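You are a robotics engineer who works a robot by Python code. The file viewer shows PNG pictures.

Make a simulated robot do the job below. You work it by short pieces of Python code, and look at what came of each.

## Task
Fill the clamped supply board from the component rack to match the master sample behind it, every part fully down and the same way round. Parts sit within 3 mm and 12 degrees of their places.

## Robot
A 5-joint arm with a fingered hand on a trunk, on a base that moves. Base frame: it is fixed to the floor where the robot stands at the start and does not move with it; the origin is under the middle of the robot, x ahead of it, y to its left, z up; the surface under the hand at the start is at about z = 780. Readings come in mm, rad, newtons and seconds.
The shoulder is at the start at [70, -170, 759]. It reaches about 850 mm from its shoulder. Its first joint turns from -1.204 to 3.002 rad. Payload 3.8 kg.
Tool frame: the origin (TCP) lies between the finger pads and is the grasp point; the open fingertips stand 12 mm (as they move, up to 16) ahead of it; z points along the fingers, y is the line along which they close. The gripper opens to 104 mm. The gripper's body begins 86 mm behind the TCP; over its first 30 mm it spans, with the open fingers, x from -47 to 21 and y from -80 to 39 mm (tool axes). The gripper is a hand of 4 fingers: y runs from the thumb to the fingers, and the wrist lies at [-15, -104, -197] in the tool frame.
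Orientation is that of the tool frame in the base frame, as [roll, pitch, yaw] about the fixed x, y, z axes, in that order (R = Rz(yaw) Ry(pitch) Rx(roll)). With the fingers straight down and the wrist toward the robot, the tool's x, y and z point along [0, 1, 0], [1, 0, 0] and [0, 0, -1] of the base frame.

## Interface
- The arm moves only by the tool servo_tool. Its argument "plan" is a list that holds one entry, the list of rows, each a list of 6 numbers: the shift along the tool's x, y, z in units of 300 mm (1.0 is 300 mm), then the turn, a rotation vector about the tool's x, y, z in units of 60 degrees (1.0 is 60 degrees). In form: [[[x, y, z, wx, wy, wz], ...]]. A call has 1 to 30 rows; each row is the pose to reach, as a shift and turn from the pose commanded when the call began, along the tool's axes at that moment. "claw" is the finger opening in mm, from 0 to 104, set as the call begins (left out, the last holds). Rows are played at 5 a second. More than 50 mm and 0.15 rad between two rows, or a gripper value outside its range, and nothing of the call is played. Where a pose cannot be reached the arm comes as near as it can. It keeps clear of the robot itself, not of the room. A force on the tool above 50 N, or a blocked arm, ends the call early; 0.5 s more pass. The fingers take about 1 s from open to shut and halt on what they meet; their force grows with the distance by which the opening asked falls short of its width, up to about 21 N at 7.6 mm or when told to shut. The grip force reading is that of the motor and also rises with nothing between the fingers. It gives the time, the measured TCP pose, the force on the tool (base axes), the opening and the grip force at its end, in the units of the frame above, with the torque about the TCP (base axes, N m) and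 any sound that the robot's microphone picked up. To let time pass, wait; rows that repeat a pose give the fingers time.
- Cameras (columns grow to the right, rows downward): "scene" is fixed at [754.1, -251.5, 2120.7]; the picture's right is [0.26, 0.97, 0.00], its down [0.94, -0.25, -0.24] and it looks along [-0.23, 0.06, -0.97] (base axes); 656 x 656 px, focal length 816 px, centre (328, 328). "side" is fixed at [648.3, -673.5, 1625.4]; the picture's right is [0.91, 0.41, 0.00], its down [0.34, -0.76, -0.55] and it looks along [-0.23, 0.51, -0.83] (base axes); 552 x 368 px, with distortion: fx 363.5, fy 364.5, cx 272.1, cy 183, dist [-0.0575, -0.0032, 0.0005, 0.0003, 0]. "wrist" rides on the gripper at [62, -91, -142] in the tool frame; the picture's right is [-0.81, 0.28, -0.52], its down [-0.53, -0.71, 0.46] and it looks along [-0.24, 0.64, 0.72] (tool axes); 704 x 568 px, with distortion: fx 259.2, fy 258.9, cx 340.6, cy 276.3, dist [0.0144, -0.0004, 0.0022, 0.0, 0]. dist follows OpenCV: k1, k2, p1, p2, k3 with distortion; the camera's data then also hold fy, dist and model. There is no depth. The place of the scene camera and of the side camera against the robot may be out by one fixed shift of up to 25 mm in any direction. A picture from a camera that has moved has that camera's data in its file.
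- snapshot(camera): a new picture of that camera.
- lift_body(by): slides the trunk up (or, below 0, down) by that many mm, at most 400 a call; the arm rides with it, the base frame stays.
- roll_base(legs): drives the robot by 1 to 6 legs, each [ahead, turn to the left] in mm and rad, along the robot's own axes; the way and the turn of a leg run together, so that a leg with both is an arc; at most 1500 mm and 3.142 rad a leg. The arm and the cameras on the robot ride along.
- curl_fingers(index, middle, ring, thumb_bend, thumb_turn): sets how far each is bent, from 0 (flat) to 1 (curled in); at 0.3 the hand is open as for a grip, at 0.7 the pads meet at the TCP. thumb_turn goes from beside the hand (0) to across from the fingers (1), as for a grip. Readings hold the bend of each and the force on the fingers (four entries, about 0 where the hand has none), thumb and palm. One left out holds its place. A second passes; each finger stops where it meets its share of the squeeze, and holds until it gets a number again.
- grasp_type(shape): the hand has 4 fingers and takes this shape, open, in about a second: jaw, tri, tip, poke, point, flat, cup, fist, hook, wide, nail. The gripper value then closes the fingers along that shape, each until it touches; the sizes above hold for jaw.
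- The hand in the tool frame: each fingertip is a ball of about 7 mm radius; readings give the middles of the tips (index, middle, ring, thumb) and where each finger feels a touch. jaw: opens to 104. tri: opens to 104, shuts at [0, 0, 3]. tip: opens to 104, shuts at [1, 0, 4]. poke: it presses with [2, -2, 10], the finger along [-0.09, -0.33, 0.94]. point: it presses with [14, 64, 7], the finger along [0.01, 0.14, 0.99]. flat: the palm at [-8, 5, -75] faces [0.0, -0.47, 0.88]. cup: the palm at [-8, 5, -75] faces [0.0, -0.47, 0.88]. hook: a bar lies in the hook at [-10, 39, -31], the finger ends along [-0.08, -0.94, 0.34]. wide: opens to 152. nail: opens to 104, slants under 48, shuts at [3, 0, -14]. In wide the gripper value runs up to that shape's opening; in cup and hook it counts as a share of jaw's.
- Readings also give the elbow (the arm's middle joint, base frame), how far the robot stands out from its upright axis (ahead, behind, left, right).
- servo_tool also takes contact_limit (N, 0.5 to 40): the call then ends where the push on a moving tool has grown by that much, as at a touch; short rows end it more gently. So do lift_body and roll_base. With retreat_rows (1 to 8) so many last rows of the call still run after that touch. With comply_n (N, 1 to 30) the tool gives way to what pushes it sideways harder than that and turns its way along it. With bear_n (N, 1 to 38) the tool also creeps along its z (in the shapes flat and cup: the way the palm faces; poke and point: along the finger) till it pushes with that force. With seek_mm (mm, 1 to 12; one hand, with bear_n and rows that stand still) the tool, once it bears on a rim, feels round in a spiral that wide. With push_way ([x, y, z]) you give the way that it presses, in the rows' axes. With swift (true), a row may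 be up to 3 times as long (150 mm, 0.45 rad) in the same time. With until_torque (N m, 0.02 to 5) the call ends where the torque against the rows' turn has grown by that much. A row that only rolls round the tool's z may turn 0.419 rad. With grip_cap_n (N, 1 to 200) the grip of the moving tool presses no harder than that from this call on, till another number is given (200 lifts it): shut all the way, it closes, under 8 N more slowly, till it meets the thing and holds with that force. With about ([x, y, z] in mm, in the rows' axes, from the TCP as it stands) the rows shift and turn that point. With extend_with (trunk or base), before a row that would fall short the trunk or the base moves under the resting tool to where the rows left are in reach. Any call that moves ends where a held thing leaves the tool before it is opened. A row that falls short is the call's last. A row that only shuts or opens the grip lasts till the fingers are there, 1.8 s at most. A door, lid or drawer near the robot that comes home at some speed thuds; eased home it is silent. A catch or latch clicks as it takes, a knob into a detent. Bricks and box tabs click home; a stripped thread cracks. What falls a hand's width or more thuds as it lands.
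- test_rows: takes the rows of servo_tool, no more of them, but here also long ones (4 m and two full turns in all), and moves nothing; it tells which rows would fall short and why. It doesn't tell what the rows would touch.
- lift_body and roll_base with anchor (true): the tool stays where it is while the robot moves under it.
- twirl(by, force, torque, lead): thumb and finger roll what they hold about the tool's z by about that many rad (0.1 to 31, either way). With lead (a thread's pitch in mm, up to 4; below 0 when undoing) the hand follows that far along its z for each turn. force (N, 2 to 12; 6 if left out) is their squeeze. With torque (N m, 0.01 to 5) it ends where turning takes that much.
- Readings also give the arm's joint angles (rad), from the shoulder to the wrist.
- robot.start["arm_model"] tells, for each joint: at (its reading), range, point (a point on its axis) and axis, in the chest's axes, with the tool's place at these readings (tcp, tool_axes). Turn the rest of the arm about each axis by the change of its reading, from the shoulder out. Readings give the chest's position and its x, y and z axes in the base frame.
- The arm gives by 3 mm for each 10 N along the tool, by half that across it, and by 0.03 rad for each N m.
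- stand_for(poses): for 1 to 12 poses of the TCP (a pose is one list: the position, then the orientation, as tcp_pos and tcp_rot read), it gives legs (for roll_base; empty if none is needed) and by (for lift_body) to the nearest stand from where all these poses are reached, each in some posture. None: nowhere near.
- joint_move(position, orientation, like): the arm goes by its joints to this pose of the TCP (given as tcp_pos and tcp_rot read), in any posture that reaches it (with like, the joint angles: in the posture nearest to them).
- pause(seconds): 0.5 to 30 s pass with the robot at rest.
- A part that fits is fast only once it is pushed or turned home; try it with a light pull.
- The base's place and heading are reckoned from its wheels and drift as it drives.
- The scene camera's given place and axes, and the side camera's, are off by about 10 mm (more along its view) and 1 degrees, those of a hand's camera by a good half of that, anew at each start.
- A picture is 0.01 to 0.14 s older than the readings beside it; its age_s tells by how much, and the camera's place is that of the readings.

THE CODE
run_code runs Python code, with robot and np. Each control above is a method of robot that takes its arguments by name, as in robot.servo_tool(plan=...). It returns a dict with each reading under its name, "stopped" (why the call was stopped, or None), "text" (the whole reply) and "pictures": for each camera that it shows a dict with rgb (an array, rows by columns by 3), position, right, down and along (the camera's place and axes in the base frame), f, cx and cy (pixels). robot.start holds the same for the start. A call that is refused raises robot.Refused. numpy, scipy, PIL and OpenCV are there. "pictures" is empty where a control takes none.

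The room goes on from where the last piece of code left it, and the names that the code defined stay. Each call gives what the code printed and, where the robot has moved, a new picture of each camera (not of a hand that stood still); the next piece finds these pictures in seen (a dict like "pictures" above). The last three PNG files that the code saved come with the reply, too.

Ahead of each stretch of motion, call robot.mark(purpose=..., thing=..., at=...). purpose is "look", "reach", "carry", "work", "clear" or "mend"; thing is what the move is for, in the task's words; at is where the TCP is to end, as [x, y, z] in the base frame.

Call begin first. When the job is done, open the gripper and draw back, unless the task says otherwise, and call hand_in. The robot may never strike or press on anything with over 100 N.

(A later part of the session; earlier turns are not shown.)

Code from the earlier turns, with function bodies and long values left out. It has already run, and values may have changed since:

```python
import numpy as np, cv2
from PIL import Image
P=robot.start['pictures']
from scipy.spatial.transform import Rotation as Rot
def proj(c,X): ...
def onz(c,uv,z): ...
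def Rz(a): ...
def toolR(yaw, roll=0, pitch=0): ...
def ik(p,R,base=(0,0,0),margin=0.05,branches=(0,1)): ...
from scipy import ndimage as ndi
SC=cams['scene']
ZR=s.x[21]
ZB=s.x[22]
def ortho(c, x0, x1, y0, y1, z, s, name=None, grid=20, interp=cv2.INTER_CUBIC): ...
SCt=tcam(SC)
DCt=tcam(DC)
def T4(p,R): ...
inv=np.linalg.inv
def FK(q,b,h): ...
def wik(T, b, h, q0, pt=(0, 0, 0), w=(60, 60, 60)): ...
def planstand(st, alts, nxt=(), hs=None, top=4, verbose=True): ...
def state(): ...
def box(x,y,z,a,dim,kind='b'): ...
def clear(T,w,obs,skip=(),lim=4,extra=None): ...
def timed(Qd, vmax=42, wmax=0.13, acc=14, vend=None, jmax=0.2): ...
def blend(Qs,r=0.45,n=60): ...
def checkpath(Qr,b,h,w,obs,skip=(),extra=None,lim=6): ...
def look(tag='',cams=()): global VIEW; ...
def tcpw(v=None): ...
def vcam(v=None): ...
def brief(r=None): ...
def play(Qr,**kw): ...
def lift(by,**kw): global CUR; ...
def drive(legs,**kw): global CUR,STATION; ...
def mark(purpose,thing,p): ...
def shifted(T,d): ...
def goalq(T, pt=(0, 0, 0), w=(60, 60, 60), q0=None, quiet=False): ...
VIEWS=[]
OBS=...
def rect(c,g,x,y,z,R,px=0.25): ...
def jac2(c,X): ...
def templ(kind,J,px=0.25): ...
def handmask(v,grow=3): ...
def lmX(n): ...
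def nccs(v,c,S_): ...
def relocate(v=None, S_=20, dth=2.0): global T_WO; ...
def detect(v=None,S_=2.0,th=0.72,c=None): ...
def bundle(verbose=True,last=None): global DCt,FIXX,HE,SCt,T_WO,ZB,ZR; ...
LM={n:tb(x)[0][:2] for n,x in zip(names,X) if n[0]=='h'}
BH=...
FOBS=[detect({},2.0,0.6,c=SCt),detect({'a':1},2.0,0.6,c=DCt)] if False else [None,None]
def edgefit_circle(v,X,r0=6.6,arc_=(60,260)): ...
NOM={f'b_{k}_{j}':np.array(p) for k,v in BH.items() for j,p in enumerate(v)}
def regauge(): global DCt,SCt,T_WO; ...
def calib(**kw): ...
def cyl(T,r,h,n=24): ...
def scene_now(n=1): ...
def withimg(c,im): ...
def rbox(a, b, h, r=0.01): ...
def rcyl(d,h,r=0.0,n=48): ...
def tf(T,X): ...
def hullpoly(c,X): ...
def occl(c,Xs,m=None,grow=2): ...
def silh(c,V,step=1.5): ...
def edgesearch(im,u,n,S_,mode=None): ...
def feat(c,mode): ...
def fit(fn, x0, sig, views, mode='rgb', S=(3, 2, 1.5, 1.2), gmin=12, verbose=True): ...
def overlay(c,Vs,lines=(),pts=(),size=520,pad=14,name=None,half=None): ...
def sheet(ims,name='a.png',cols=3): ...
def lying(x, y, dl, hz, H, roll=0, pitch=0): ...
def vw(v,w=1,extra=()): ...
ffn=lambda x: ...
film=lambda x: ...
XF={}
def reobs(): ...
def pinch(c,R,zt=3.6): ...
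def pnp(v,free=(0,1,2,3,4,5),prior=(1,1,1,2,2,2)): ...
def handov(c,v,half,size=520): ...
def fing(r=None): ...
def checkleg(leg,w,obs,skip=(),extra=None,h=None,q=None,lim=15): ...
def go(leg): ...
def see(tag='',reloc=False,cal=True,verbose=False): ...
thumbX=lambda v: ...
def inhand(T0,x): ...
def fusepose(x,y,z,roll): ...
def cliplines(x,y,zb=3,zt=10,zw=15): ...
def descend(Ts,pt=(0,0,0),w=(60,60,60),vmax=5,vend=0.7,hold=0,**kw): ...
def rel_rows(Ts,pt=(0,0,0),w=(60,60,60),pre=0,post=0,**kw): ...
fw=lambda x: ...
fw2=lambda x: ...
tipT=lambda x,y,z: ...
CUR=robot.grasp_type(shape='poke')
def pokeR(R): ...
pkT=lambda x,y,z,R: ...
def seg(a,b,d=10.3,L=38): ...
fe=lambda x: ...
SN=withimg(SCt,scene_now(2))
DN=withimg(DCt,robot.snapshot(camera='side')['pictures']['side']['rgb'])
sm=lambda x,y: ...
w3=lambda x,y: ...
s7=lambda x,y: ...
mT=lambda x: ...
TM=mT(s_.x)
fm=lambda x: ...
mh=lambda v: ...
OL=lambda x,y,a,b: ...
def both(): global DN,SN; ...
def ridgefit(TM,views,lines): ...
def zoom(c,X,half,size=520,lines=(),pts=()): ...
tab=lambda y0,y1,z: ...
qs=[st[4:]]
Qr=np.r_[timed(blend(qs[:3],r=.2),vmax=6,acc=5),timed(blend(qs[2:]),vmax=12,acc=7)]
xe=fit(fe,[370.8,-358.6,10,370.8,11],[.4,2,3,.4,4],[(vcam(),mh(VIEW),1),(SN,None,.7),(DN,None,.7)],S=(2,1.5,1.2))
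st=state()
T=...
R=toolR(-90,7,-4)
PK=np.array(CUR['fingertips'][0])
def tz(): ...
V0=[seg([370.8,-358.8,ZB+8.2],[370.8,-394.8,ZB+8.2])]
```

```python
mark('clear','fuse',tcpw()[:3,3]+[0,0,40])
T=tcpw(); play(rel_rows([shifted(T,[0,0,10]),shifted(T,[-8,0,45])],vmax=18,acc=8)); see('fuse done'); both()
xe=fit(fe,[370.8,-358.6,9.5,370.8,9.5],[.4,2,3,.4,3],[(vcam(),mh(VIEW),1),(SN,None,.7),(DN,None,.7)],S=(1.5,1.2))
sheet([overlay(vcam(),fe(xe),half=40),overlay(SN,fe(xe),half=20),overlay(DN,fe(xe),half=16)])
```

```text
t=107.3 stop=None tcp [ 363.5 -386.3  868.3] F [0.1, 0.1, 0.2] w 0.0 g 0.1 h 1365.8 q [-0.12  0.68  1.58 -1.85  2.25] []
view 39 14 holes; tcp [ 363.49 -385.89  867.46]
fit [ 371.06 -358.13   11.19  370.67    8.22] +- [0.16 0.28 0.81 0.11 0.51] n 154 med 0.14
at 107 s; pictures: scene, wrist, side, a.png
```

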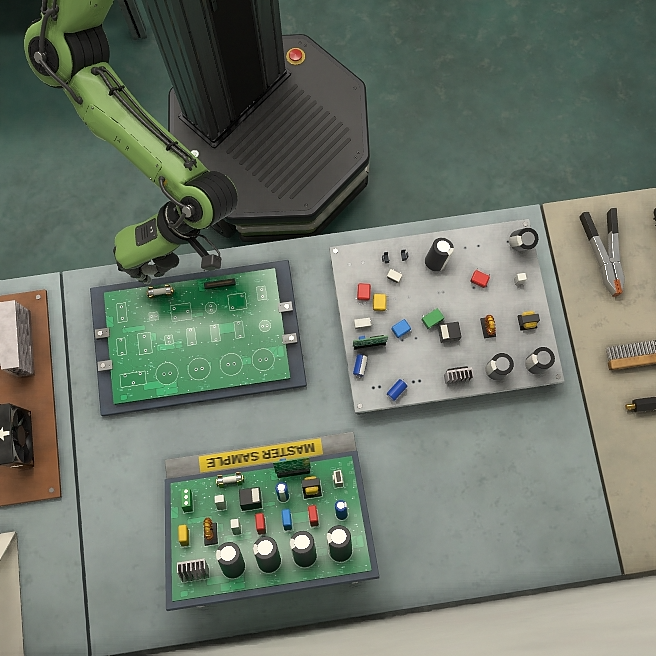

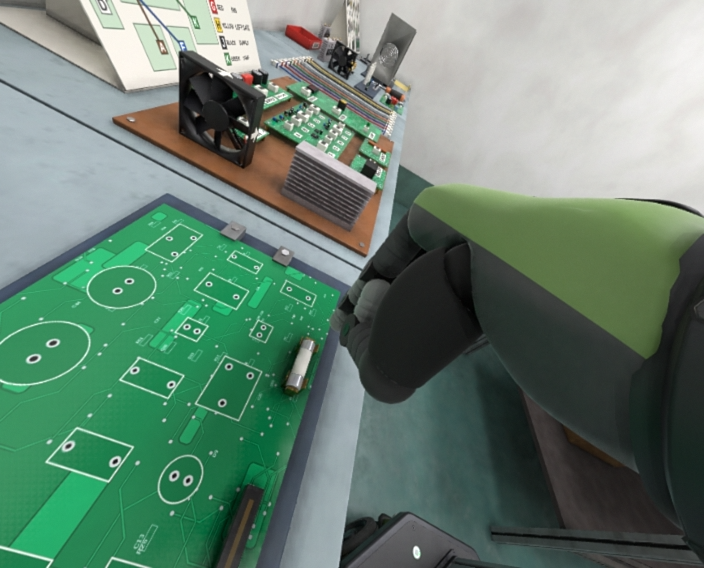

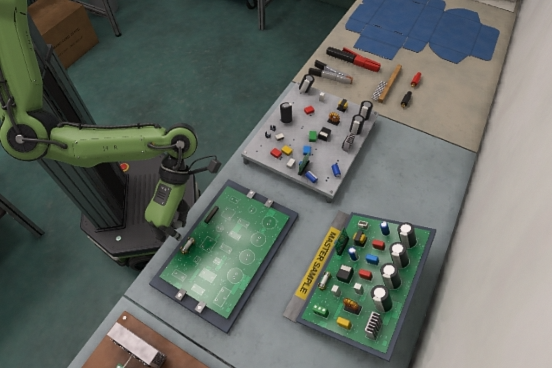

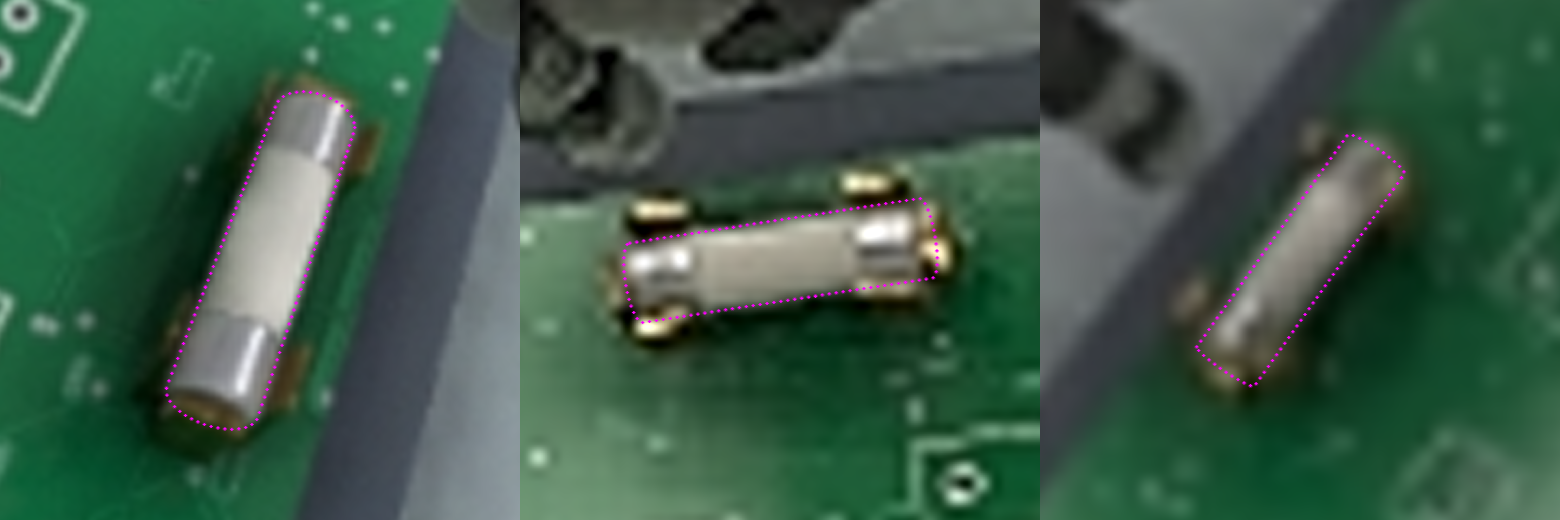

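```python
mark('work','fuse',[370.8,-367,ZB+22])
PK=np.array([2.3,1.5,3.6])
play(rel_rows([pkT(370.3,-367,ZB+30,R)],pt=PK,vmax=18,acc=8,vend=4)); see('over near end'); PK=np.array(CUR['fingertips'][0]); print(tf(tcpw(),PK)-[0,0,ZB])
descend([pkT(370,-367,ZB+25,R),pkT(369.6,-365,ZB+6,R)],pt=PK,vmax=1.6,vend=1,hold=1,contact_limit=32); see('pressed'); tz()
mark('clear','fuse',tcpw()[:3,3]+[0,0,60])
T=tcpw(); play(rel_rows([shifted(T,[0,0,10]),shifted(T,[-8,-15,55])],vmax=18,acc=8)); see('fuse done'); both()
xe=fit(fe,[370.8,-358.6,8.5,370.8,8.5],[.4,2,3,.4,3],[(vcam(),mh(VIEW),1),(SN,None,.7),(DN,None,.7)],S=(1.5,1.2))
sheet([overlay(vcam(),fe(xe),half=40),overlay(SN,fe(xe),half=20),overlay(DN,fe(xe),half=16)])
```

```text
t=108.8 stop=None tcp [ 367.1 -364.1  834.3] F [-0.2, 0.7, 0.0] w 0.0 g 0.1 h 1365.8 q [-0.06  0.62  1.47 -1.76  2.22] []
view 40 15 holes; tcp [ 366.79 -364.64  834.35]
[[ 369.675 -364.981   31.103]]
goal err [-0. -0.  0.] deg [ 2.6  0.8 -0.2] q [-0.05  0.59  1.37 -1.67  2.22]
t=112.7 stop=stopped in row 17: the force on the tool changed by as much as was asked; the commanded pose now lies on the row's line, as far along as the tool got tcp [ 371.1 -366.9  827. ] F [0.9, -1.2, 6.7] w 0.0 g 0.0 h 1367.0 q [-0.05  0.61  1.41 -1.71  2.22] [('stopped in row 17', "the force on the tool changed by as much as was asked; the commanded pose now lies on the row's line, as far along as the tool got")]
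  ff [6.9, 0.1, 0.0, 0.0, 0.0, 0.0] tips [2.4, 2.2, 3.6] [5.9, -2.8, -41.0] touch [[-2.0, 5.0, 11.3], None, None, None] meanF None
view 41 15 holes; tcp [ 371.84 -366.35  825.78]
ball [[ 374.6 -368.7   21.6]] touch [[ 371.2 -371.8   13.5]]
t=114.4 stop=None tcp [ 363.8 -381.2  876.9] F [0.6, 0.0, -0.6] w 0.0 g 0.1 h 1366.5 q [-0.11  0.69  1.6  -1.88  2.24] []
view 42 14 holes; tcp [ 364.94 -381.66  876.77]
fit [ 370.95 -358.17   10.68  370.73    8.35] +- [0.16 0.28 0.81 0.12 0.51] n 152 med 0.15
at 114 s; pictures: scene, wrist, side, a.png
```

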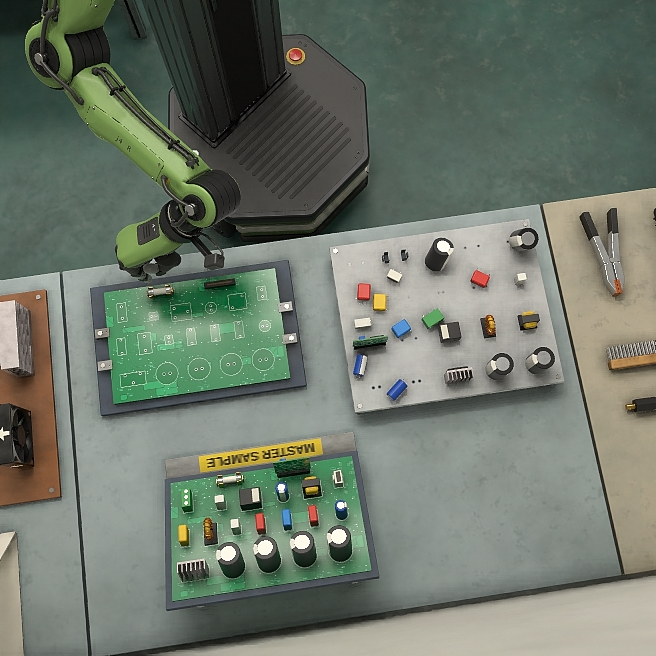

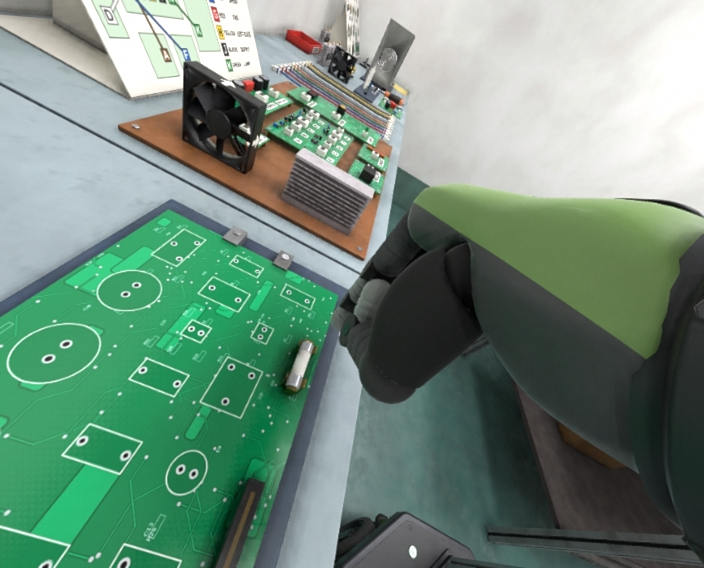

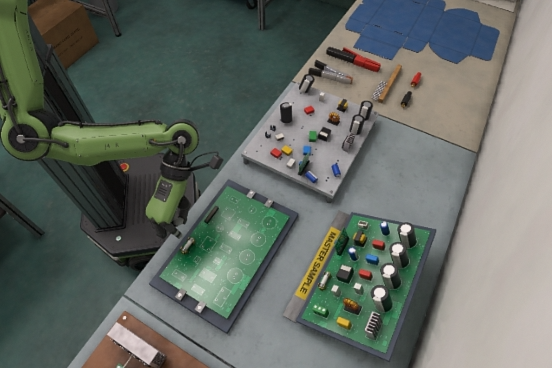

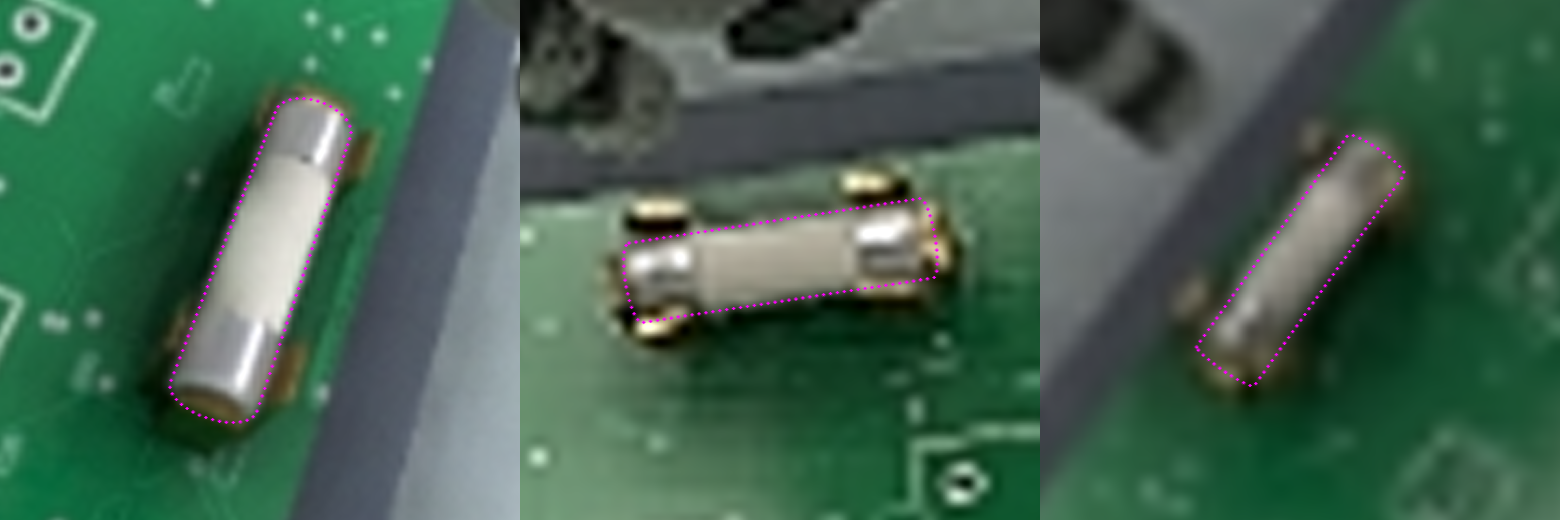

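```python
calib(); reobs(); OBS['fuseB']=box(370.8,-377.8,ZB,90,(45,16,15))
for k in('clip1','clip2'): OBS.pop(k)
RV=[VIEWS[i] for i in(0,3,4,6,9)]; S3=withimg(SCt,scene_now(3)); D3=withimg(DCt,P['side']['rgb'])
def rviews(ws=0.6): return [vw(v) for v in RV]+[(S3,None,ws)]
def standing(x,y,a=0,z=None): return T4([x,y,ZR if z is None else z],Rz(np.radians(a)))
lb=lambda r:(lambda x:[tf(lying(x[0],x[1],x[2],x[4]/2,x[5]),rbox(x[3],x[4],x[5],r))])
XF={n:fit(film,list(XF[n][:3])+[26,13,20,2.5],[2,2,4,.5,.5,.5,0],rviews(),mode='chroma') for n in XF}
XF['term']=fit(lb(.5),[487,60,-154,30,13,20],[3,3,6,2,2,2],rviews(),mode='chroma')
XF['whL']=fit(lb(.5),[478,-53,90,13,13,26],[3,3,6,2,2,2],rviews())
XF['conn']=fit(lb(.5),[406,11,145,22,13,16],[3,3,6,2,2,2],rviews())
lc=lambda x:[tf(lying(x[0],x[1],x[2],x[3]/2,x[4]),rcyl(x[3],x[4],.8))]
XF['elA']=fit(lc,[546,-67,-14,17,32],[3,3,6,2,2],[vw(VIEWS[0]),(S3,None,.8),vw(VIEWS[1]),(D3,None,.6)])
XF['elB']=fit(lc,[594,-15,130,17,32],[3,3,6,2,2],rviews(),mode='chroma')
sb_=lambda x:[tf(standing(*x[:3]),rbox(x[3],x[4],x[5]))]
XF['relay']=fit(sb_,[513,83,0,26,31,22],[3,3,3,2,2,3],rviews())
XF['whS']=fit(sb_,[442,214,0,13,13,26],[3,3,5,2,2,3],[vw(VIEWS[3]),vw(VIEWS[1]),(S3,None,1),(D3,None,1)])
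scy=lambda x:[tf(standing(*x[:2]),rcyl(x[2],x[3],1))]
XF['capB']=fit(scy,[584,148,35,55],[3,3,2,4],rviews())
c3=vcam(VIEWS[3]);c9=vcam(VIEWS[9])
sheet([overlay(c9,lb(.5)(XF['term']),size=390),overlay(vcam(VIEWS[4]),lb(.5)(XF['whL']),size=390),overlay(vcam(VIEWS[4]),lb(.5)(XF['conn']),size=390),overlay(c9,lb(.5)(XF['conn']),size=390),overlay(vcam(VIEWS[0]),lc(XF['elA']),size=390),overlay(c9,lc(XF['elB']),size=390),overlay(c3,lc(XF['elB']),size=390),overlay(c3,sb_(XF['whS']),size=390)],cols=4)
```

```text
HE [-4.34  4.22  9.62  6.15 -2.15 -4.49] +- [0.33 0.31 0.4  0.54 0.52 1.94] ZR 826.78+-0.45 ZB 801.04+-0.40
views [(35, 14, 0.03), (36, 12, 0.02), (37, 14, 0.02), (38, 14, 0.02), (39, 14, 0.03), (40, 15, 0.03), (41, 15, 0.03), (42, 14, 0.03)] fixed [0.12, 0.31] pose slack [0.95 1.6  1.43 1.16 1.57 1.34]
fit [448.13 -20.65  79.24  25.69  12.81  19.39   2.5 ] +- [0.05 0.05 0.24 0.1  0.13 0.08 0.  ] n 321 med 0.15
fit [ 426.96  -43.09 -101.22   25.35   12.82   19.81    2.5 ] +- [0.05 0.07 0.32 0.11 0.14 0.1  0.  ] n 261 med 0.12
fit [496.29   7.21  25.12  25.48  13.13  19.76   2.5 ] +- [0.04 0.03 0.19 0.08 0.09 0.06 0.  ] n 431 med 0.17
fit [432.29 149.22 146.26  25.82  12.88  20.     2.5 ] +- [0.02 0.02 0.15 0.04 0.06 0.04 0.  ] n 402 med 0.14
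fit [ 487.34   60.25 -155.35   29.35   14.73   18.44] +- [0.05 0.05 0.2  0.11 0.1  0.1 ] n 448 med 0.16
fit [478.52 -53.19  89.13  13.21  12.25  25.24] +- [0.06 0.06 0.28 0.1  0.1  0.12] n 261 med 0.13
fit [406.43  11.65 144.71  21.61  13.86  17.26] +- [0.05 0.04 0.22 0.06 0.11 0.11] n 297 med 0.12
fit [547.49 -68.17 -20.63  16.78  30.71] +- [0.1  0.09 0.38 0.1  0.22] n 167 med 0.16
fit [595.52 -16.4  128.45  17.02  31.37] +- [0.12 0.08 0.33 0.08 0.23] n 221 med 0.2
fit [514.34  83.83   0.86  26.01  29.95  19.39] +- [0.05 0.02 0.12 0.09 0.05 0.07] n 427 med 0.14
fit [443.53 212.53   1.66  11.06  13.61  25.68] +- [0.07 0.11 0.54 0.12 0.15 0.24] n 146 med 0.15

Python died in this piece (out of memory, or a crash in a library). The names are as they were before it; the robot is as its last call left it.
at 114 s; pictures: none, as the robot has not moved
```

```python
lib=open('lib4.py').read().replace("            for k,V in enumerate(Vs):\n                e=silh","            for k,V in enumerate(Vs):\n                if ((V-c['position'])@c['along']).min()<30 or np.abs(proj(c,V)-330).max()>600: continue\n                e=silh").replace("    for X in Xs: cv2.fillPoly(k,[hullpoly(c,X).round().astype(np.int32)],1)","    for X in Xs:\n        if ((X-c['position'])@c['along']).min()>30 and np.abs(proj(c,X)).max()<3000: cv2.fillPoly(k,[hullpoly(c,X).round().astype(np.int32)],1)")
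open('lib4.py','w').write(lib); exec(lib)
calib(verbose=False); reobs(); OBS['fuseB']=box(370.8,-377.8,ZB,90,(45,16,15))
for k in('clip1','clip2'): OBS.pop(k,None)
RV=[VIEWS[i] for i in(0,3,4,6,9)]; S3=withimg(SCt,scene_now(3)); D3=withimg(DCt,P['side']['rgb'])
def rviews(ws=0.6): return [vw(v) for v in RV]+[(S3,None,ws)]
def standing(x,y,a=0,z=None): return T4([x,y,ZR if z is None else z],Rz(np.radians(a)))
lb=lambda r:(lambda x:[tf(lying(x[0],x[1],x[2],x[4]/2,x[5]),rbox(x[3],x[4],x[5],r))])
lc=lambda x:[tf(lying(x[0],x[1],x[2],x[3]/2,x[4]),rcyl(x[3],x[4],.8))]
sb_=lambda x:[tf(standing(*x[:3]),rbox(x[3],x[4],x[5]))]; scy=lambda x:[tf(standing(*x[:2]),rcyl(x[2],x[3],1))]
XF=dict(yel=[448.13,-20.65,79.24,26,13,20,2.5],redA=[426.96,-43.09,-101.22,26,13,20,2.5],blue=[496.29,7.21,25.12,26,13,20,2.5],redB=[432.29,149.22,146.26,26,13,20,2.5],term=[487.34,60.25,-155.35,29.35,14.73,18.44],whL=[478.52,-53.19,89.13,13.21,12.25,25.24],conn=[406.43,11.65,144.71,21.61,13.86,17.26],elA=[547.49,-68.17,-20.63,16.78,30.71],elB=[595.52,-16.4,128.45,17.02,31.37],relay=[514.34,83.83,.86,26,30,19.4],whS=[443.53,212.53,1.66,11.06,13.61,25.68])
XF['capB']=fit(scy,[584,148,35,55],[3,3,2,4],rviews())
c3=vcam(VIEWS[3]);c9=vcam(VIEWS[9])
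sheet([overlay(c9,lb(.5)(XF['term']),size=390),overlay(vcam(VIEWS[4]),lb(.5)(XF['whL']),size=390),overlay(vcam(VIEWS[4]),lb(.5)(XF['conn']),size=390),overlay(c9,lb(.5)(XF['conn']),size=390),overlay(vcam(VIEWS[0]),lc(XF['elA']),size=390),overlay(c9,lc(XF['elB']),size=390),overlay(c3,lc(XF['elB']),size=390),overlay(c3,sb_(XF['whS']),size=390)],cols=4)
```

```text
fit [583.77 147.88  34.71  49.75] +- [0.04 0.02 0.05 0.05] n 523 med 0.13
at 114 s; pictures: a.png
```

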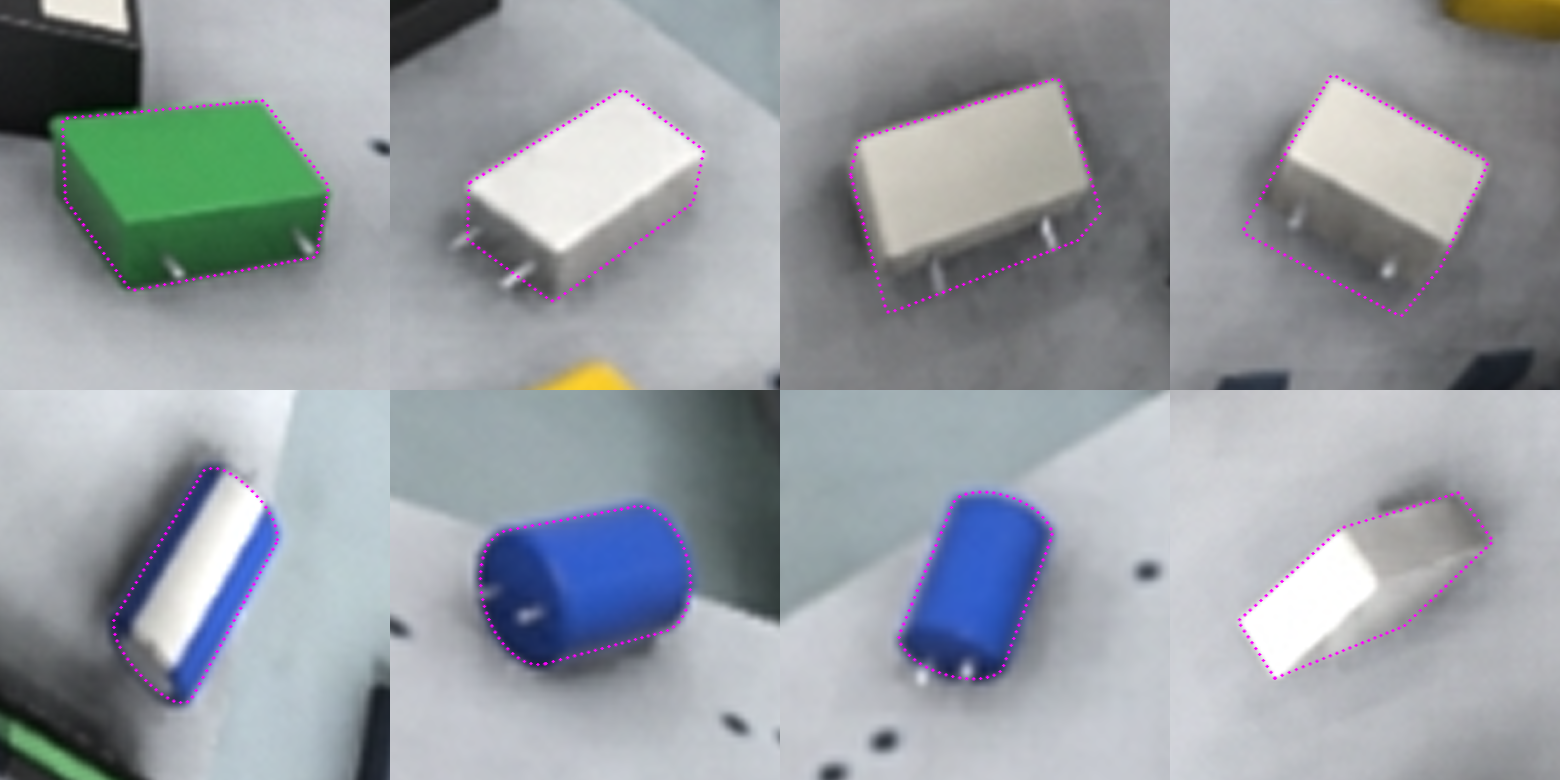

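```python
lib=open('lib2.py').read().replace("index=caps2sph([(0,7+d,3,7),","nails=np.array([(x,s*(10+d),10.6,1.6) for x in(-2.5,2.5) for s in(-1,1)]),index=caps2sph([(0,7+d,3.6,7),").replace("thumb=caps2sph([(0,-7-d,3,7.5)","thumb=caps2sph([(0,-7-d,3.3,7.5)"); open('lib2.py','w').write(lib); exec(lib)
def slot(n): return np.mean([LM[k] for k in LM if k.startswith(f'b_{n}_')],0)
print({n:(slot(n).round(1).tolist(),round(float(np.linalg.norm(LM[f'b_{n}_0']-LM[f'b_{n}_1'])),1)) for n in BH})
DIM=dict(yel=(26,13,20),redA=(26,13,20),redB=(26,13,20),blue=(26,13,20),term=(30,14,18),whL=(12.5,12.5,25),conn=(22,12,16),elA=(17,17,31),elB=(17,17,31))
for n,d in DIM.items(): OBS[n]=box(XF[n][0],XF[n][1],ZR,XF[n][2],(d[2]+1,d[0],d[1]+(2 if n=='conn' else 0)))
OBS.update(capA=box(584,213,ZR,0,(35,35,50),'c'),capB=box(584,148,ZR,0,(35,35,50),'c'),capC=box(380,226,ZR,0,(44,44,57),'c'),capD=box(383,87,ZR,0,(44,44,57),'c'),relay=box(514.3,83.8,ZR,0,(26,30,20)),whS=box(443.5,212.5,ZR,0,(12.5,12.5,25)))
BO={n:box(*slot(n),ZB,0,d,k) for n,d,k in[('yel',(26,13,20),'b'),('red1',(26,13,20),'b'),('blue',(26,13,20),'b'),('red2',(26,13,20),'b'),('term',(30,14,19),'b'),('whA',(12.5,12.5,25),'b'),('whB',(12.5,12.5,25),'b'),('conn',(22,15,16),'b'),('el1',(17,17,31),'c'),('el2',(17,17,31),'c'),('choke',(33,20,36),'b'),('trafo',(27,28,30),'b'),('c1',(35,35,50),'c'),('c2',(35,35,50),'c'),('c3',(35,35,50),'c'),('c4',(35,35,50),'c')]}
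BO['relay']=box(408.7,-347,ZB,0,(26,30,20)); BO['sink']=box(510,-436.5,ZB,0,(20,41,38)); BO['card']=box(368.5,-277.5,ZB,0,(14,56,42))
def lygrasp(alpha,sgn,g,up,zt=3.6):
    # tool pose in the part frame; sgn=-1: ring side low at the pick; pinch g over the base, 'up' off the mid-plane
    a=np.radians(alpha); z=np.array([0,np.cos(a),-np.sin(a)]); y=np.array([sgn,0,0.]); R=np.c_[np.cross(y,z),y,z]
    return T4(np.array([0,-up,g])-zt*z,R)
def blockers(T,w,obs,skip=(),lim=1.5):
    o={}
    for d,hn,n in clear(T,w,obs,skip,lim):
        if n in('rack','board') and hn in('nails','index','thumb'): continue
        o.setdefault(n,(float(d),hn))
    return o
FIXO={k:OBS[k] for k in('table','board','rack','socket','fuseB','clampa','clampb','clampc','clampd')}
SL=dict(yel=['yel'],redA=['red1','red2'],redB=['red1','red2'],blue=['blue'],term=['term'],whL=['whB'],conn=['conn'],elA=['el2','el1'],elB=['el1','el2'])
for n,d in DIM.items():
    Tr=lying(*XF[n][:3],d[1]/2,d[2])
    for sgn,al in((-1,35),(1,52)):
        G=lygrasp(al,sgn,min(d[2]*.6,d[2]-7),9.6-d[1]/2); print(n,'ring' if sgn<0 else 'cam',al,'PICK',blockers(Tr@G,d[0]+7,OBS,(n,)))
        for s_n in SL[n]:
            if sgn>0 and n not in('redA','term'): continue
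            print('     ->',s_n,blockers(standing(*slot(s_n),180 if (sgn<0 or n=='term') else 0,ZB)@G,d[0]+5,{**BO,**FIXO},(s_n,)))
```

```text
{'c4': ([508.0, -221.9], 10.2), 'c3': ([508.3, -274.8], 10.0), 'c2': ([508.6, -328.0], 10.0), 'c1': ([508.7, -380.9], 9.9), 'sink': ([506.8, -436.8], 24.9), 'el2': ([452.1, -212.1], 7.4), 'red2': ([452.6, -255.0], 24.0), 'blue': ([452.5, -295.1], 23.7), 'red1': ([452.8, -335.2], 24.0), 'whB': ([452.9, -372.1], 10.2), 'choke': ([453.0, -412.0], 23.9), 'yel': ([452.5, -450.7], 24.3), 'conn': ([395.2, -209.3], 11.9), 'trafo': ([401.1, -250.6], 32.6), 'el1': ([408.6, -297.2], 7.5), 'relay': ([408.8, -350.9], 23.4), 'whA': ([409.1, -392.6], 10.4), 'term': ([395.2, -445.2], 20.0)}
yel ring 35 PICK {'redA': (0.2, 'thumb')}
     -> yel {'card': (-11.4, 'cam'), 'choke': (-4.5, 'middle'), 'c1': (-3.9, 'index'), 'sink': (0.1, 'index')}
yel cam 52 PICK {'whL': (-3.4, 'thumb'), 'redA': (-3.3, 'index')}
redA ring 35 PICK {'yel': (0.5, 'thumb')}
     -> red1 {'el1': (-8.7, 'thumb'), 'c3': (-6.6, 'index'), 'relay': (-0.7, 'thumb'), 'c2': (1.4, 'index')}
     -> red2 {'c4': (-9.6, 'index'), 'trafo': (-3.0, 'thumb')}
redA cam 52 PICK {'yel': (-3.1, 'index')}
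     -> red1 {'relay': (-5.4, 'thumb'), 'c1': (-1.9, 'index'), 'choke': (0.4, 'ring')}
     -> red2 {'c3': (-9.6, 'index'), 'trafo': (-1.1, 'thumb'), 'blue': (0.2, 'ring')}
redB ring 35 PICK {'choke': (-3.6, 'ring')}
     -> red1 {'el1': (-8.7, 'thumb'), 'c3': (-6.6, 'index'), 'relay': (-0.7, 'thumb'), 'c2': (1.4, 'index')}
     -> red2 {'c4': (-9.6, 'index'), 'trafo': (-3.0, 'thumb')}
redB cam 52 PICK {'choke': (-3.9, 'thumb'), 'capB': (0.9, 'cam')}
blue ring 35 PICK {'card': (-4.5, 'index')}
     -> blue {'trafo': (-7.1, 'thumb'), 'c3': (-3.9, 'index'), 'c4': (-3.8, 'index')}
blue cam 52 PICK {'card': (-3.8, 'thumb')}
term ring 35 PICK {'relay': (-2.4, 'ring')}
     -> term {'choke': (-8.5, 'index')}
term cam 52 PICK {'capA': (-15.1, 'cam'), 'relay': (-0.6, 'thumb')}
     -> term {'choke': (-5.0, 'thumb'), 'fuseB': (1.4, 'ring')}
whL ring 35 PICK {'card': (-11.7, 'index')}
     -> whB {'c2': (-6.7, 'index'), 'relay': (-1.7, 'thumb')}
whL cam 52 PICK {'card': (-8.9, 'thumb')}
conn ring 35 PICK {}
     -> conn {}
conn cam 52 PICK {}
elA ring 35 PICK {'card': (-14.0, 'middle')}
     -> el2 {}
     -> el1 {'card': (-11.5, 'thumb'), 'blue': (0.7, 'index'), 'trafo': (1.4, 'thumb')}
elA cam 52 PICK {'card': (-8.5, 'index')}
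elB ring 35 PICK {'master': (-16.5, 'palm')}
     -> el1 {'card': (-11.5, 'thumb'), 'blue': (0.7, 'index'), 'trafo': (1.4, 'thumb')}
     -> el2 {}
elB cam 52 PICK {'master': (-20.3, 'palm')}
at 114 s; pictures: none, as the robot has not moved
```

```python
def orthom(v,x0,x1,y0,y1,s):
    im=ortho(vcam(v),x0,x1,y0,y1,ZB,s,None,grid=0)
    for n in LM:
        if n[0]=='b': cv2.circle(im,(int(((y1-LM[n][1])*s-.5)*16),int(((x1-LM[n][0])*s-.5)*16)),24,(255,0,255),-1,cv2.LINE_AA,4)
    return im
Image.fromarray(orthom(VIEWS[12],380,530,-470,-235,6)).save('a.png')
```

```text
at 114 s; pictures: a.png
```

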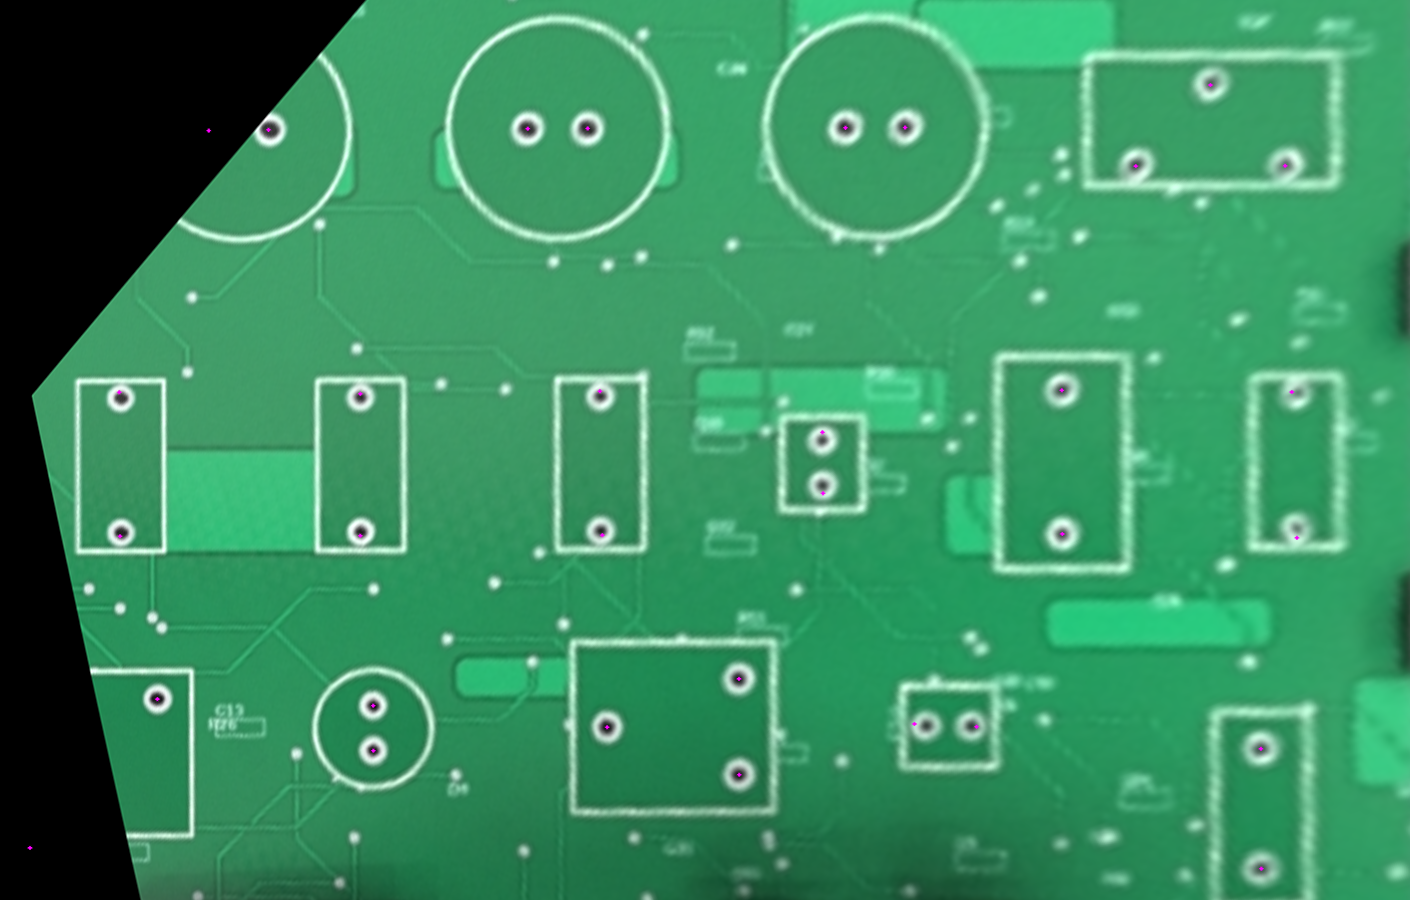

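```python
lib=r'''
FP=dict(yel=([(11.25,0),(-11.25,0)],(28.5,14.5)),red1=([(11.25,0),(-11.25,0)],(28.5,14.5)),blue=([(11.25,0),(-11.25,0)],(28.5,14.5)),red2=([(11.25,0),(-11.25,0)],(28.5,14.5)),
 whB=([(3.75,0),(-3.75,0)],(15.8,13.8)),whA=([(0,3.75),(0,-3.75)],(13.8,15.8)),choke=([(12,0),(-12,0)],(35.6,21.7)),relay=([(0,11),(8,-11),(-8,-11)],(28.5,33.7)),
 el1=([(3.75,0),(-3.75,0)],19.7),el2=([(0,3.75),(0,-3.75)],19.7),term=([(10,0),(-10,0)],(32.8,15.8)),conn=([(6,0),(-6,0)],(24,15)),trafo=([(-9,9),(9,-9)],(27.6,29.7)),sink=([(-7.5,12.5),(-7.5,-12.5),(6,0)],(21.7,41.6)),
 **{c:([(0,5),(0,-5)],37) for c in('c1','c2','c3','c4')})
def templ(n,J,px=0.25):
    R=4.0; ax=np.arange(-R-4,R+4+1e-6,px); XX,YY=np.meshgrid(ax,ax,indexing='ij'); r=np.hypot(XX,YY); st_=lambda d:np.clip(d/px+.5,0,1)
    if n[0]=='h': t=-st_(1.6-r)
    elif n[0]=='v': t=st_(0.8-r)
    else:
        _,k,j=n.split('_'); hs,ol=FP[k]; X=XX+hs[int(j)][0]; Y=YY+hs[int(j)][1]
        d=np.abs(np.hypot(X,Y)-ol/2) if np.isscalar(ol) else np.abs(np.maximum(np.abs(X)-ol[0]/2,np.abs(Y)-ol[1]/2)); t=st_(0.42-d)*0.95
        for a,b in hs: rr=np.hypot(X-a,Y-b); t=np.maximum(t,st_(2.4-rr)); t=t-1.15*st_(1.3-rr)
    U=J[0,0]*XX+J[0,1]*YY;V=J[1,0]*XX+J[1,1]*YY; k=np.exp(-(U*U+V*V)/(2*0.7**2)); k/=k.sum()
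    t=cv2.filter2D(t.astype(np.float32),-1,k.astype(np.float32)); m=int(4/px); t=t[m:-m,m:-m].copy()
    return t[6:-6,6:-6].copy() if n[0]=='v' else t
GONE=set()
def nccs(v,c,S_,vias=True):
    g=c['rgb'][...,0].astype(np.float32); m=v.get('mask'); out={}
    if m is None: m=handmask(v) if 'tips' in v else np.zeros(g.shape,np.uint8)
    for n in LM:
        X=lmX(n)
        if (X-c['position'])@c['along']<40 or (n[0]=='v' and not vias) or (n[0]=='b' and n.split('_')[1] in GONE and v is VIEW): continue
        u=proj(c,X)[0]
        if not(6<u[0]<g.shape[1]-6 and 6<u[1]<g.shape[0]-6) or m[int(u[1]),int(u[0])]: continue
        J=jac2(c,X); sv=np.linalg.svd(J)[1]
        if sv[1]<(0.5 if n[0]=='v' else 0.3): continue
        out[n]=(cv2.matchTemplate(rect(c,g,X[0],X[1],X[2],S_+(2.5 if n[0]=='v' else 4)),templ(n,J),cv2.TM_CCOEFF_NORMED),sv[1])
    return out
def slot(n): return np.mean([LM[f'b_{n}_{j}']-h for j,h in enumerate(FP[n][0])],0)
'''
open('lib5.py','w').write(lib); exec(lib)
C0=dict(c4=(508.1,-221.9),c3=(508.3,-274.8),c2=(508.6,-328),c1=(508.7,-380.9),sink=(509.8,-436.8),el2=(452.1,-212.1),red2=(452.4,-255),blue=(452.5,-295.1),red1=(452.7,-335.2),whB=(452.8,-372.1),choke=(453,-412),yel=(453.1,-451),conn=(395.2,-209.3),trafo=(404.3,-252),el1=(408.6,-297.2),relay=(408.8,-347.2),whA=(409,-393.2),term=(395.2,-445.2))
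for k,c0 in C0.items():
    for j,h in enumerate(FP[k][0]): LM[f'b_{k}_{j}']=np.array(c0)+h; NOM[f'b_{k}_{j}']=np.array(c0)+h
for k in('h15','h16'): LM.pop(k,None)
KEEP=[0,1,3,4,6,7,9,11,12,14,22,23,27,36,42]
for v in VIEWS:
    if v['i'] not in KEEP: v['obs']={}
def redo(th=0.8):
    for i in KEEP: detect(VIEWS[i],1.6,th)
    va={'f':1}; FOBS[0]=detect(va,1.6,0.7,c=withimg(SCt,SC['rgb'])); vb={'f':1}; FOBS[1]={k:u for k,u in detect(vb,1.6,0.75,c=withimg(DCt,P['side']['rgb'])).items()}
redo(); calib()
# vias
cand=[]
for i in(12,42,11,23):
    v=VIEWS[i]; c=vcam(v); g=c['rgb'][...,0].astype(np.float32); dog=ndi.gaussian_filter(g,1)-ndi.gaussian_filter(g,2.5); pk=np.argwhere((dog==ndi.maximum_filter(dog,5))&(dog>9)&(handmask(v,8)==0))
    for X in onz(c,pk[:,::-1],ZB):
        if not(358<X[0]<543 and -468<X[1]<-186): continue
        J=jac2(c,X)
        if np.linalg.svd(J)[1][1]<.55: continue
        m=cv2.matchTemplate(rect(c,g,*X,3.5),templ('v',J),cv2.TM_CCOEFF_NORMED); a=np.unravel_index(m.argmax(),m.shape)
        big=rect(c,g,*(X+[*(np.array(a)*.25-1),0]),4.5); r=np.hypot(*np.meshgrid(*[np.arange(-4.5,4.51,.25)]*2))
        if m.max()>.9 and big[r>2.6].max()-np.median(big[r>2.6])<.35*(big[r<1].max()-np.median(big[r>2.6])): cand.append(X[:2]+np.array(a)*.25-1)
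vi=[]
for p in cand:
    if all(np.linalg.norm(p-q)>7 for q in vi): vi.append(p)
for k,p in enumerate(vi): LM[f'v{k}']=p
redo(); calib(); redo(); calib(); print(len(vi),'vias')
print({n:(slot(n).round(1).tolist(),round(float(max(np.abs(LM[f'b_{n}_{j}']-h-slot(n)).max() for j,h in enumerate(FP[n][0]))),2)) for n in FP})
```

```text
HE [-4.28  4.26  9.47  6.59 -1.97 -3.79] +- [0.36 0.37 0.46 0.61 0.61 2.16] ZR 827.03+-0.51 ZB 801.17+-0.47
views [(11, 38, 0.09), (12, 29, 0.05), (14, 29, 0.04), (22, 21, 0.04), (23, 22, 0.03), (27, 23, 0.03), (36, 23, 0.03), (42, 26, 0.04)] fixed [0.1, 0.23] pose slack [0.93 0.95 1.02 1.15 1.32 0.99]
HE [-4.2   4.26  9.42  6.86 -2.44 -3.85] +- [0.34 0.36 0.45 0.55 0.51 2.01] ZR 826.98+-0.50 ZB 801.04+-0.47
views [(11, 76, 0.11), (12, 66, 0.05), (14, 64, 0.05), (22, 50, 0.07), (23, 50, 0.06), (27, 54, 0.04), (36, 54, 0.04), (42, 63, 0.05)] fixed [0.15, 0.23] pose slack [0.91 1.01 1.   1.36 1.6  1.08]
HE [-4.19  4.25  9.42  6.83 -2.45 -3.75] +- [0.34 0.36 0.45 0.55 0.51 2.01] ZR 826.98+-0.50 ZB 801.03+-0.47
views [(11, 76, 0.11), (12, 66, 0.05), (14, 64, 0.05), (22, 50, 0.07), (23, 50, 0.06), (27, 54, 0.04), (36, 55, 0.04), (42, 63, 0.05)] fixed [0.15, 0.23] pose slack [0.89 1.03 0.99 1.34 1.62 1.08]
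51 vias
{'yel': ([453.0, -450.9], 0.07), 'red1': ([452.6, -335.1], 0.03), 'blue': ([452.5, -295.1], 0.03), 'red2': ([452.3, -255.0], 0.02), 'whB': ([452.8, -372.1], 0.05), 'whA': ([408.9, -393.2], 0.06), 'choke': ([452.9, -412.1], 0.03), 'relay': ([408.8, -347.2], 0.06), 'el1': ([408.6, -297.2], 0.01), 'el2': ([452.2, -212.1], 0.03), 'term': ([395.2, -445.3], 0.03), 'conn': ([395.3, -209.3], 0.04), 'trafo': ([404.4, -252.2], 0.06), 'sink': ([509.9, -436.8], 0.08), 'c1': ([508.7, -380.9], 0.02), 'c2': ([508.6, -327.9], 0.02), 'c3': ([508.3, -274.7], 0.07), 'c4': ([508.1, -221.9], 0.06)}
at 114 s; pictures: none, as the robot has not moved
```

```python
OBS.pop('master'); OBS['master']=('b',TM@T4([450,-327,-12],np.eye(3)),np.array([215,315,12.]))
for k,ob in BO.items():
    T=ob[1].copy(); T[2,3]=0
    if k in('card','conn','trafo','el2','c4','c3','el1'): OBS['m_'+k]=(ob[0],TM@T,ob[2])
lib=r'''
def pr(T): return (T[:3,3],T[:3,:3])
def heldsph(Th,d):
    r=min(d[0],d[1])/2; o=[(x,0,z,r) for x in np.linspace(-(d[0]/2-r),d[0]/2-r,3) for z in np.linspace(r-6,d[2]-r,4)]; o=np.array(o); return np.c_[tf(Th,o[:,:3]),o[:,3]]
def prep(pn,w,up=90,extra=None,back=None,via=()):
    st=state(); s2=pn['st']; dh=s2[3]-st[3]; dh=0 if abs(dh)<3 else dh; h1=st[3]+max(dh,0)
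    qh,e,a=wik(shifted(pn['T'],[0,0,up+min(dh,0)*0.7 if dh>-up else up*0.3]),s2[:3],s2[3],s2[4:],w=(8,8,8))
    qs=[st[4:]]
    if back is not None: qs.append(goalq(shifted(tcpw(),back),quiet=True,w=(30,30,30)))
    for d in via: qs.append(wik(shifted(FK((qs[-1]+qh)/2,st[:3],st[3]),[0,0,d]),st[:3],st[3],(qs[-1]+qh)/2,w=(8,8,8))[0])
    Qr=timed(blend(qs+[qh]),vmax=46,wmax=.14)
    pn.update(dh=dh,Qr=Qr); c1=checkpath(Qr[1:],st[:3],h1,w,OBS,extra=extra,lim=8); c2=checkleg(pn['leg'],w,OBS,extra=extra,h=h1,q=qh,lim=20)
    F=FK(qh,s2[:3],s2[3]); c3=clear(F,w,OBS,lim=15,extra=extra)
    print('rows',len(Qr),'dh',round(dh),'arm path',c1,'drive',c2,'end',F[:3,3].round(),c3[:3]); return not(c1[0] or c2[0] or c3) and c1[1][0]>15 and c2[1][0]>15 and c2[2]<25
def transit(pn,**kw):
    if pn['dh']>0: lift(pn['dh'])
    Qr=pn['Qr']
    while len(Qr): play(Qr[:30],**kw); Qr=Qr[30:]; kw={}
    if abs(pn['leg'][0])>3 or abs(pn['leg'][1])>0.01: go(pn['leg']); rl=True
    else: rl=False
    if pn['dh']<0: lift(pn['dh'])
    see('arrive',reloc=rl); print('stand',state()[:2].round(),np.degrees(state()[2]).round(1),'planned',pn['st'][:2].round(),np.degrees(pn['st'][2]).round(1))
def moveto(Ts,w,skip=(),extra=None,lim=2,pt=(0,0,0),wt=(60,60,60),force=False,vmax=36,vend=6,**kw):
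    Qr=rel_rows(Ts,pt=pt,w=wt,vmax=vmax,vend=vend); st=state(); D=tcpw()@inv(FK(st[4:],st[:3],st[3])); bad={}
    for q in Qr:
        for d,hn,n in clear(D@FK(q,st[:3],st[3]),w,OBS,skip,lim,extra): bad[(hn,n)]=min(bad.get((hn,n),9),float(d))
    F=D@FK(Qr[-1],st[:3],st[3]); print('ori err',np.degrees(Rot.from_matrix(F[:3,:3]@Ts[-1][:3,:3].T).as_rotvec()).round(1),'near',bad)
    assert force or not bad
    play(Qr,**kw)
def pinlines(T,holes,L=6): return [tf(T,[[a,b,0],[a,b,-L]]) for a,b in holes]
'''
open('lib6.py','w').write(lib); exec(lib)
lib=open('lib3.py').read().replace("mp=nccs(v,vcam(v),S_)\n","mp=nccs(v,vcam(v),S_,vias=False)\n"); open('lib3.py','w').write(lib); exec(lib); exec(open('lib5.py').read())
GF=lygrasp(34,-1,11.5,9.6-6.4); Tr=lying(*XF['yel'][:3],6.4,20); TGr=Tr@GF; TPl=standing(*slot('yel'),180,ZB)@GF
Gc=lygrasp(35,-1,9.5,9.6-8)
pl=planstand(state(),[pr(TGr)],[[pr(TPl)],[pr(lying(*XF['conn'][:3],8,16)@Gc)],[pr(standing(*slot('conn'),180,ZB)@Gc)]],top=5)
print(prep(pl[0],36))
```

```text
c=12.08 alt0 leg 160,0.3 base -76,-63,39 h 1366 q [-0.34  0.43  1.77 -0.63  1.39] k 1.1 kz 0.3 e 0.00
c=12.08 alt0 leg 141,0.4 base -91,-76,39 h 1406 q [-0.25  0.36  1.57 -0.52  1.32] k 1.1 kz 0.2 e 0.00
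c=12.68 alt0 leg 36,15.9 base -176,-138,55 h 1366 q [-0.25  0.65  1.53 -0.6   1.73] k 1.3 kz 0.5 e 0.00
c=12.78 alt0 leg 146,-1.4 base -85,-74,38 h 1446 q [-0.19  0.29  1.39 -0.38  1.22] k 1.0 kz 0.1 e 0.00
c=13.01 alt0 leg 47,10.5 base -167,-132,49 h 1406 q [-0.12  0.48  1.36 -0.5   1.5 ] k 1.2 kz 0.4 e 0.00
rows 14 dh 0 arm path ({}, (194, 'socket')) drive ({}, (206, 'rack'), -76) end [447. -24. 930.] []
True
at 114 s; pictures: none, as the robot has not moved
```

```python
mark('reach','yellow film capacitor',TGr[:3,3])
CUR=robot.grasp_type(shape='tip'); transit(pl[0],claw=35,grip_cap_n=14)
moveto([shifted(TGr,[0,0,24])],36); see('yel hover',verbose=True); fing()
x=fit(film,XF['yel'],[2,2,4,.3,.3,.3,0],[vw(VIEW),vw(VIEWS[-2])],mode='chroma')
Tr=lying(*x[:3],x[4]/2,x[5]); both()
sheet([overlay(vcam(),film(x),lines=pinlines(Tr,FP['yel'][0]),half=40),handov(DN,VIEW,34),handov(SN,VIEW,60)])
```

```text
t=118.8 stop=None tcp [ 323.3 -125.2  930.5] F [-0.3, 0.4, 0.8] w 36.4 g 0.1 h 1366.5 q [-0.39  0.58  2.09 -0.9   1.54] []
t=120.6 stop=None tcp [444.9 -23.5 928.6] F [0.8, 0.4, -0.4] w 36.4 g 0.1 h 1366.4 q [-0.39  0.58  2.09 -0.9   1.54] []
base [-78.1 -64.8] 39.34
relocate score 12.5/18 shift [ 1.   -2.25] deg 0.0
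view 43 19 holes; tcp [444.03 -21.63 928.8 ]
stand [-79. -63.] 39.4 planned [-76. -63.] 39.2
ori err [-0.1 -0.3 -0.2] near {}
t=122.3 stop=None tcp [444.7 -25.  864. ] F [0.1, -0.2, -1.1] w 36.4 g 0.1 h 1365.5 q [-0.36  0.48  1.86 -0.7   1.44] []
HE [-3.96  4.3   9.4   6.75 -2.59 -2.08] +- [0.32 0.35 0.45 0.53 0.48 1.7 ] ZR 826.91+-0.48 ZB 800.92+-0.46
views [(14, 64, 0.05), (22, 50, 0.07), (23, 50, 0.06), (27, 54, 0.04), (36, 55, 0.04), (42, 63, 0.05), (43, 19, 0.07), (44, 12, 0.05)] fixed [0.15, 0.23] pose slack [0.76 1.15 0.99 1.62 1.96 0.97]
view 44 12 holes; tcp [446.1  -24.99 864.5 ]
  ff [0.0, 0.0, 0.0, 0.1, 0.0, 0.0] tips [0.4, 24.2, 4.1] [0.6, -25.0, 2.3] touch None meanF None
fit [448.3  -19.79  78.26  25.64  12.97  19.62   2.5 ] +- [0.12 0.11 0.57 0.22 0.29 0.23 0.  ] n 58 med 0.12
at 122 s; pictures: scene, wrist, side, a.png
```

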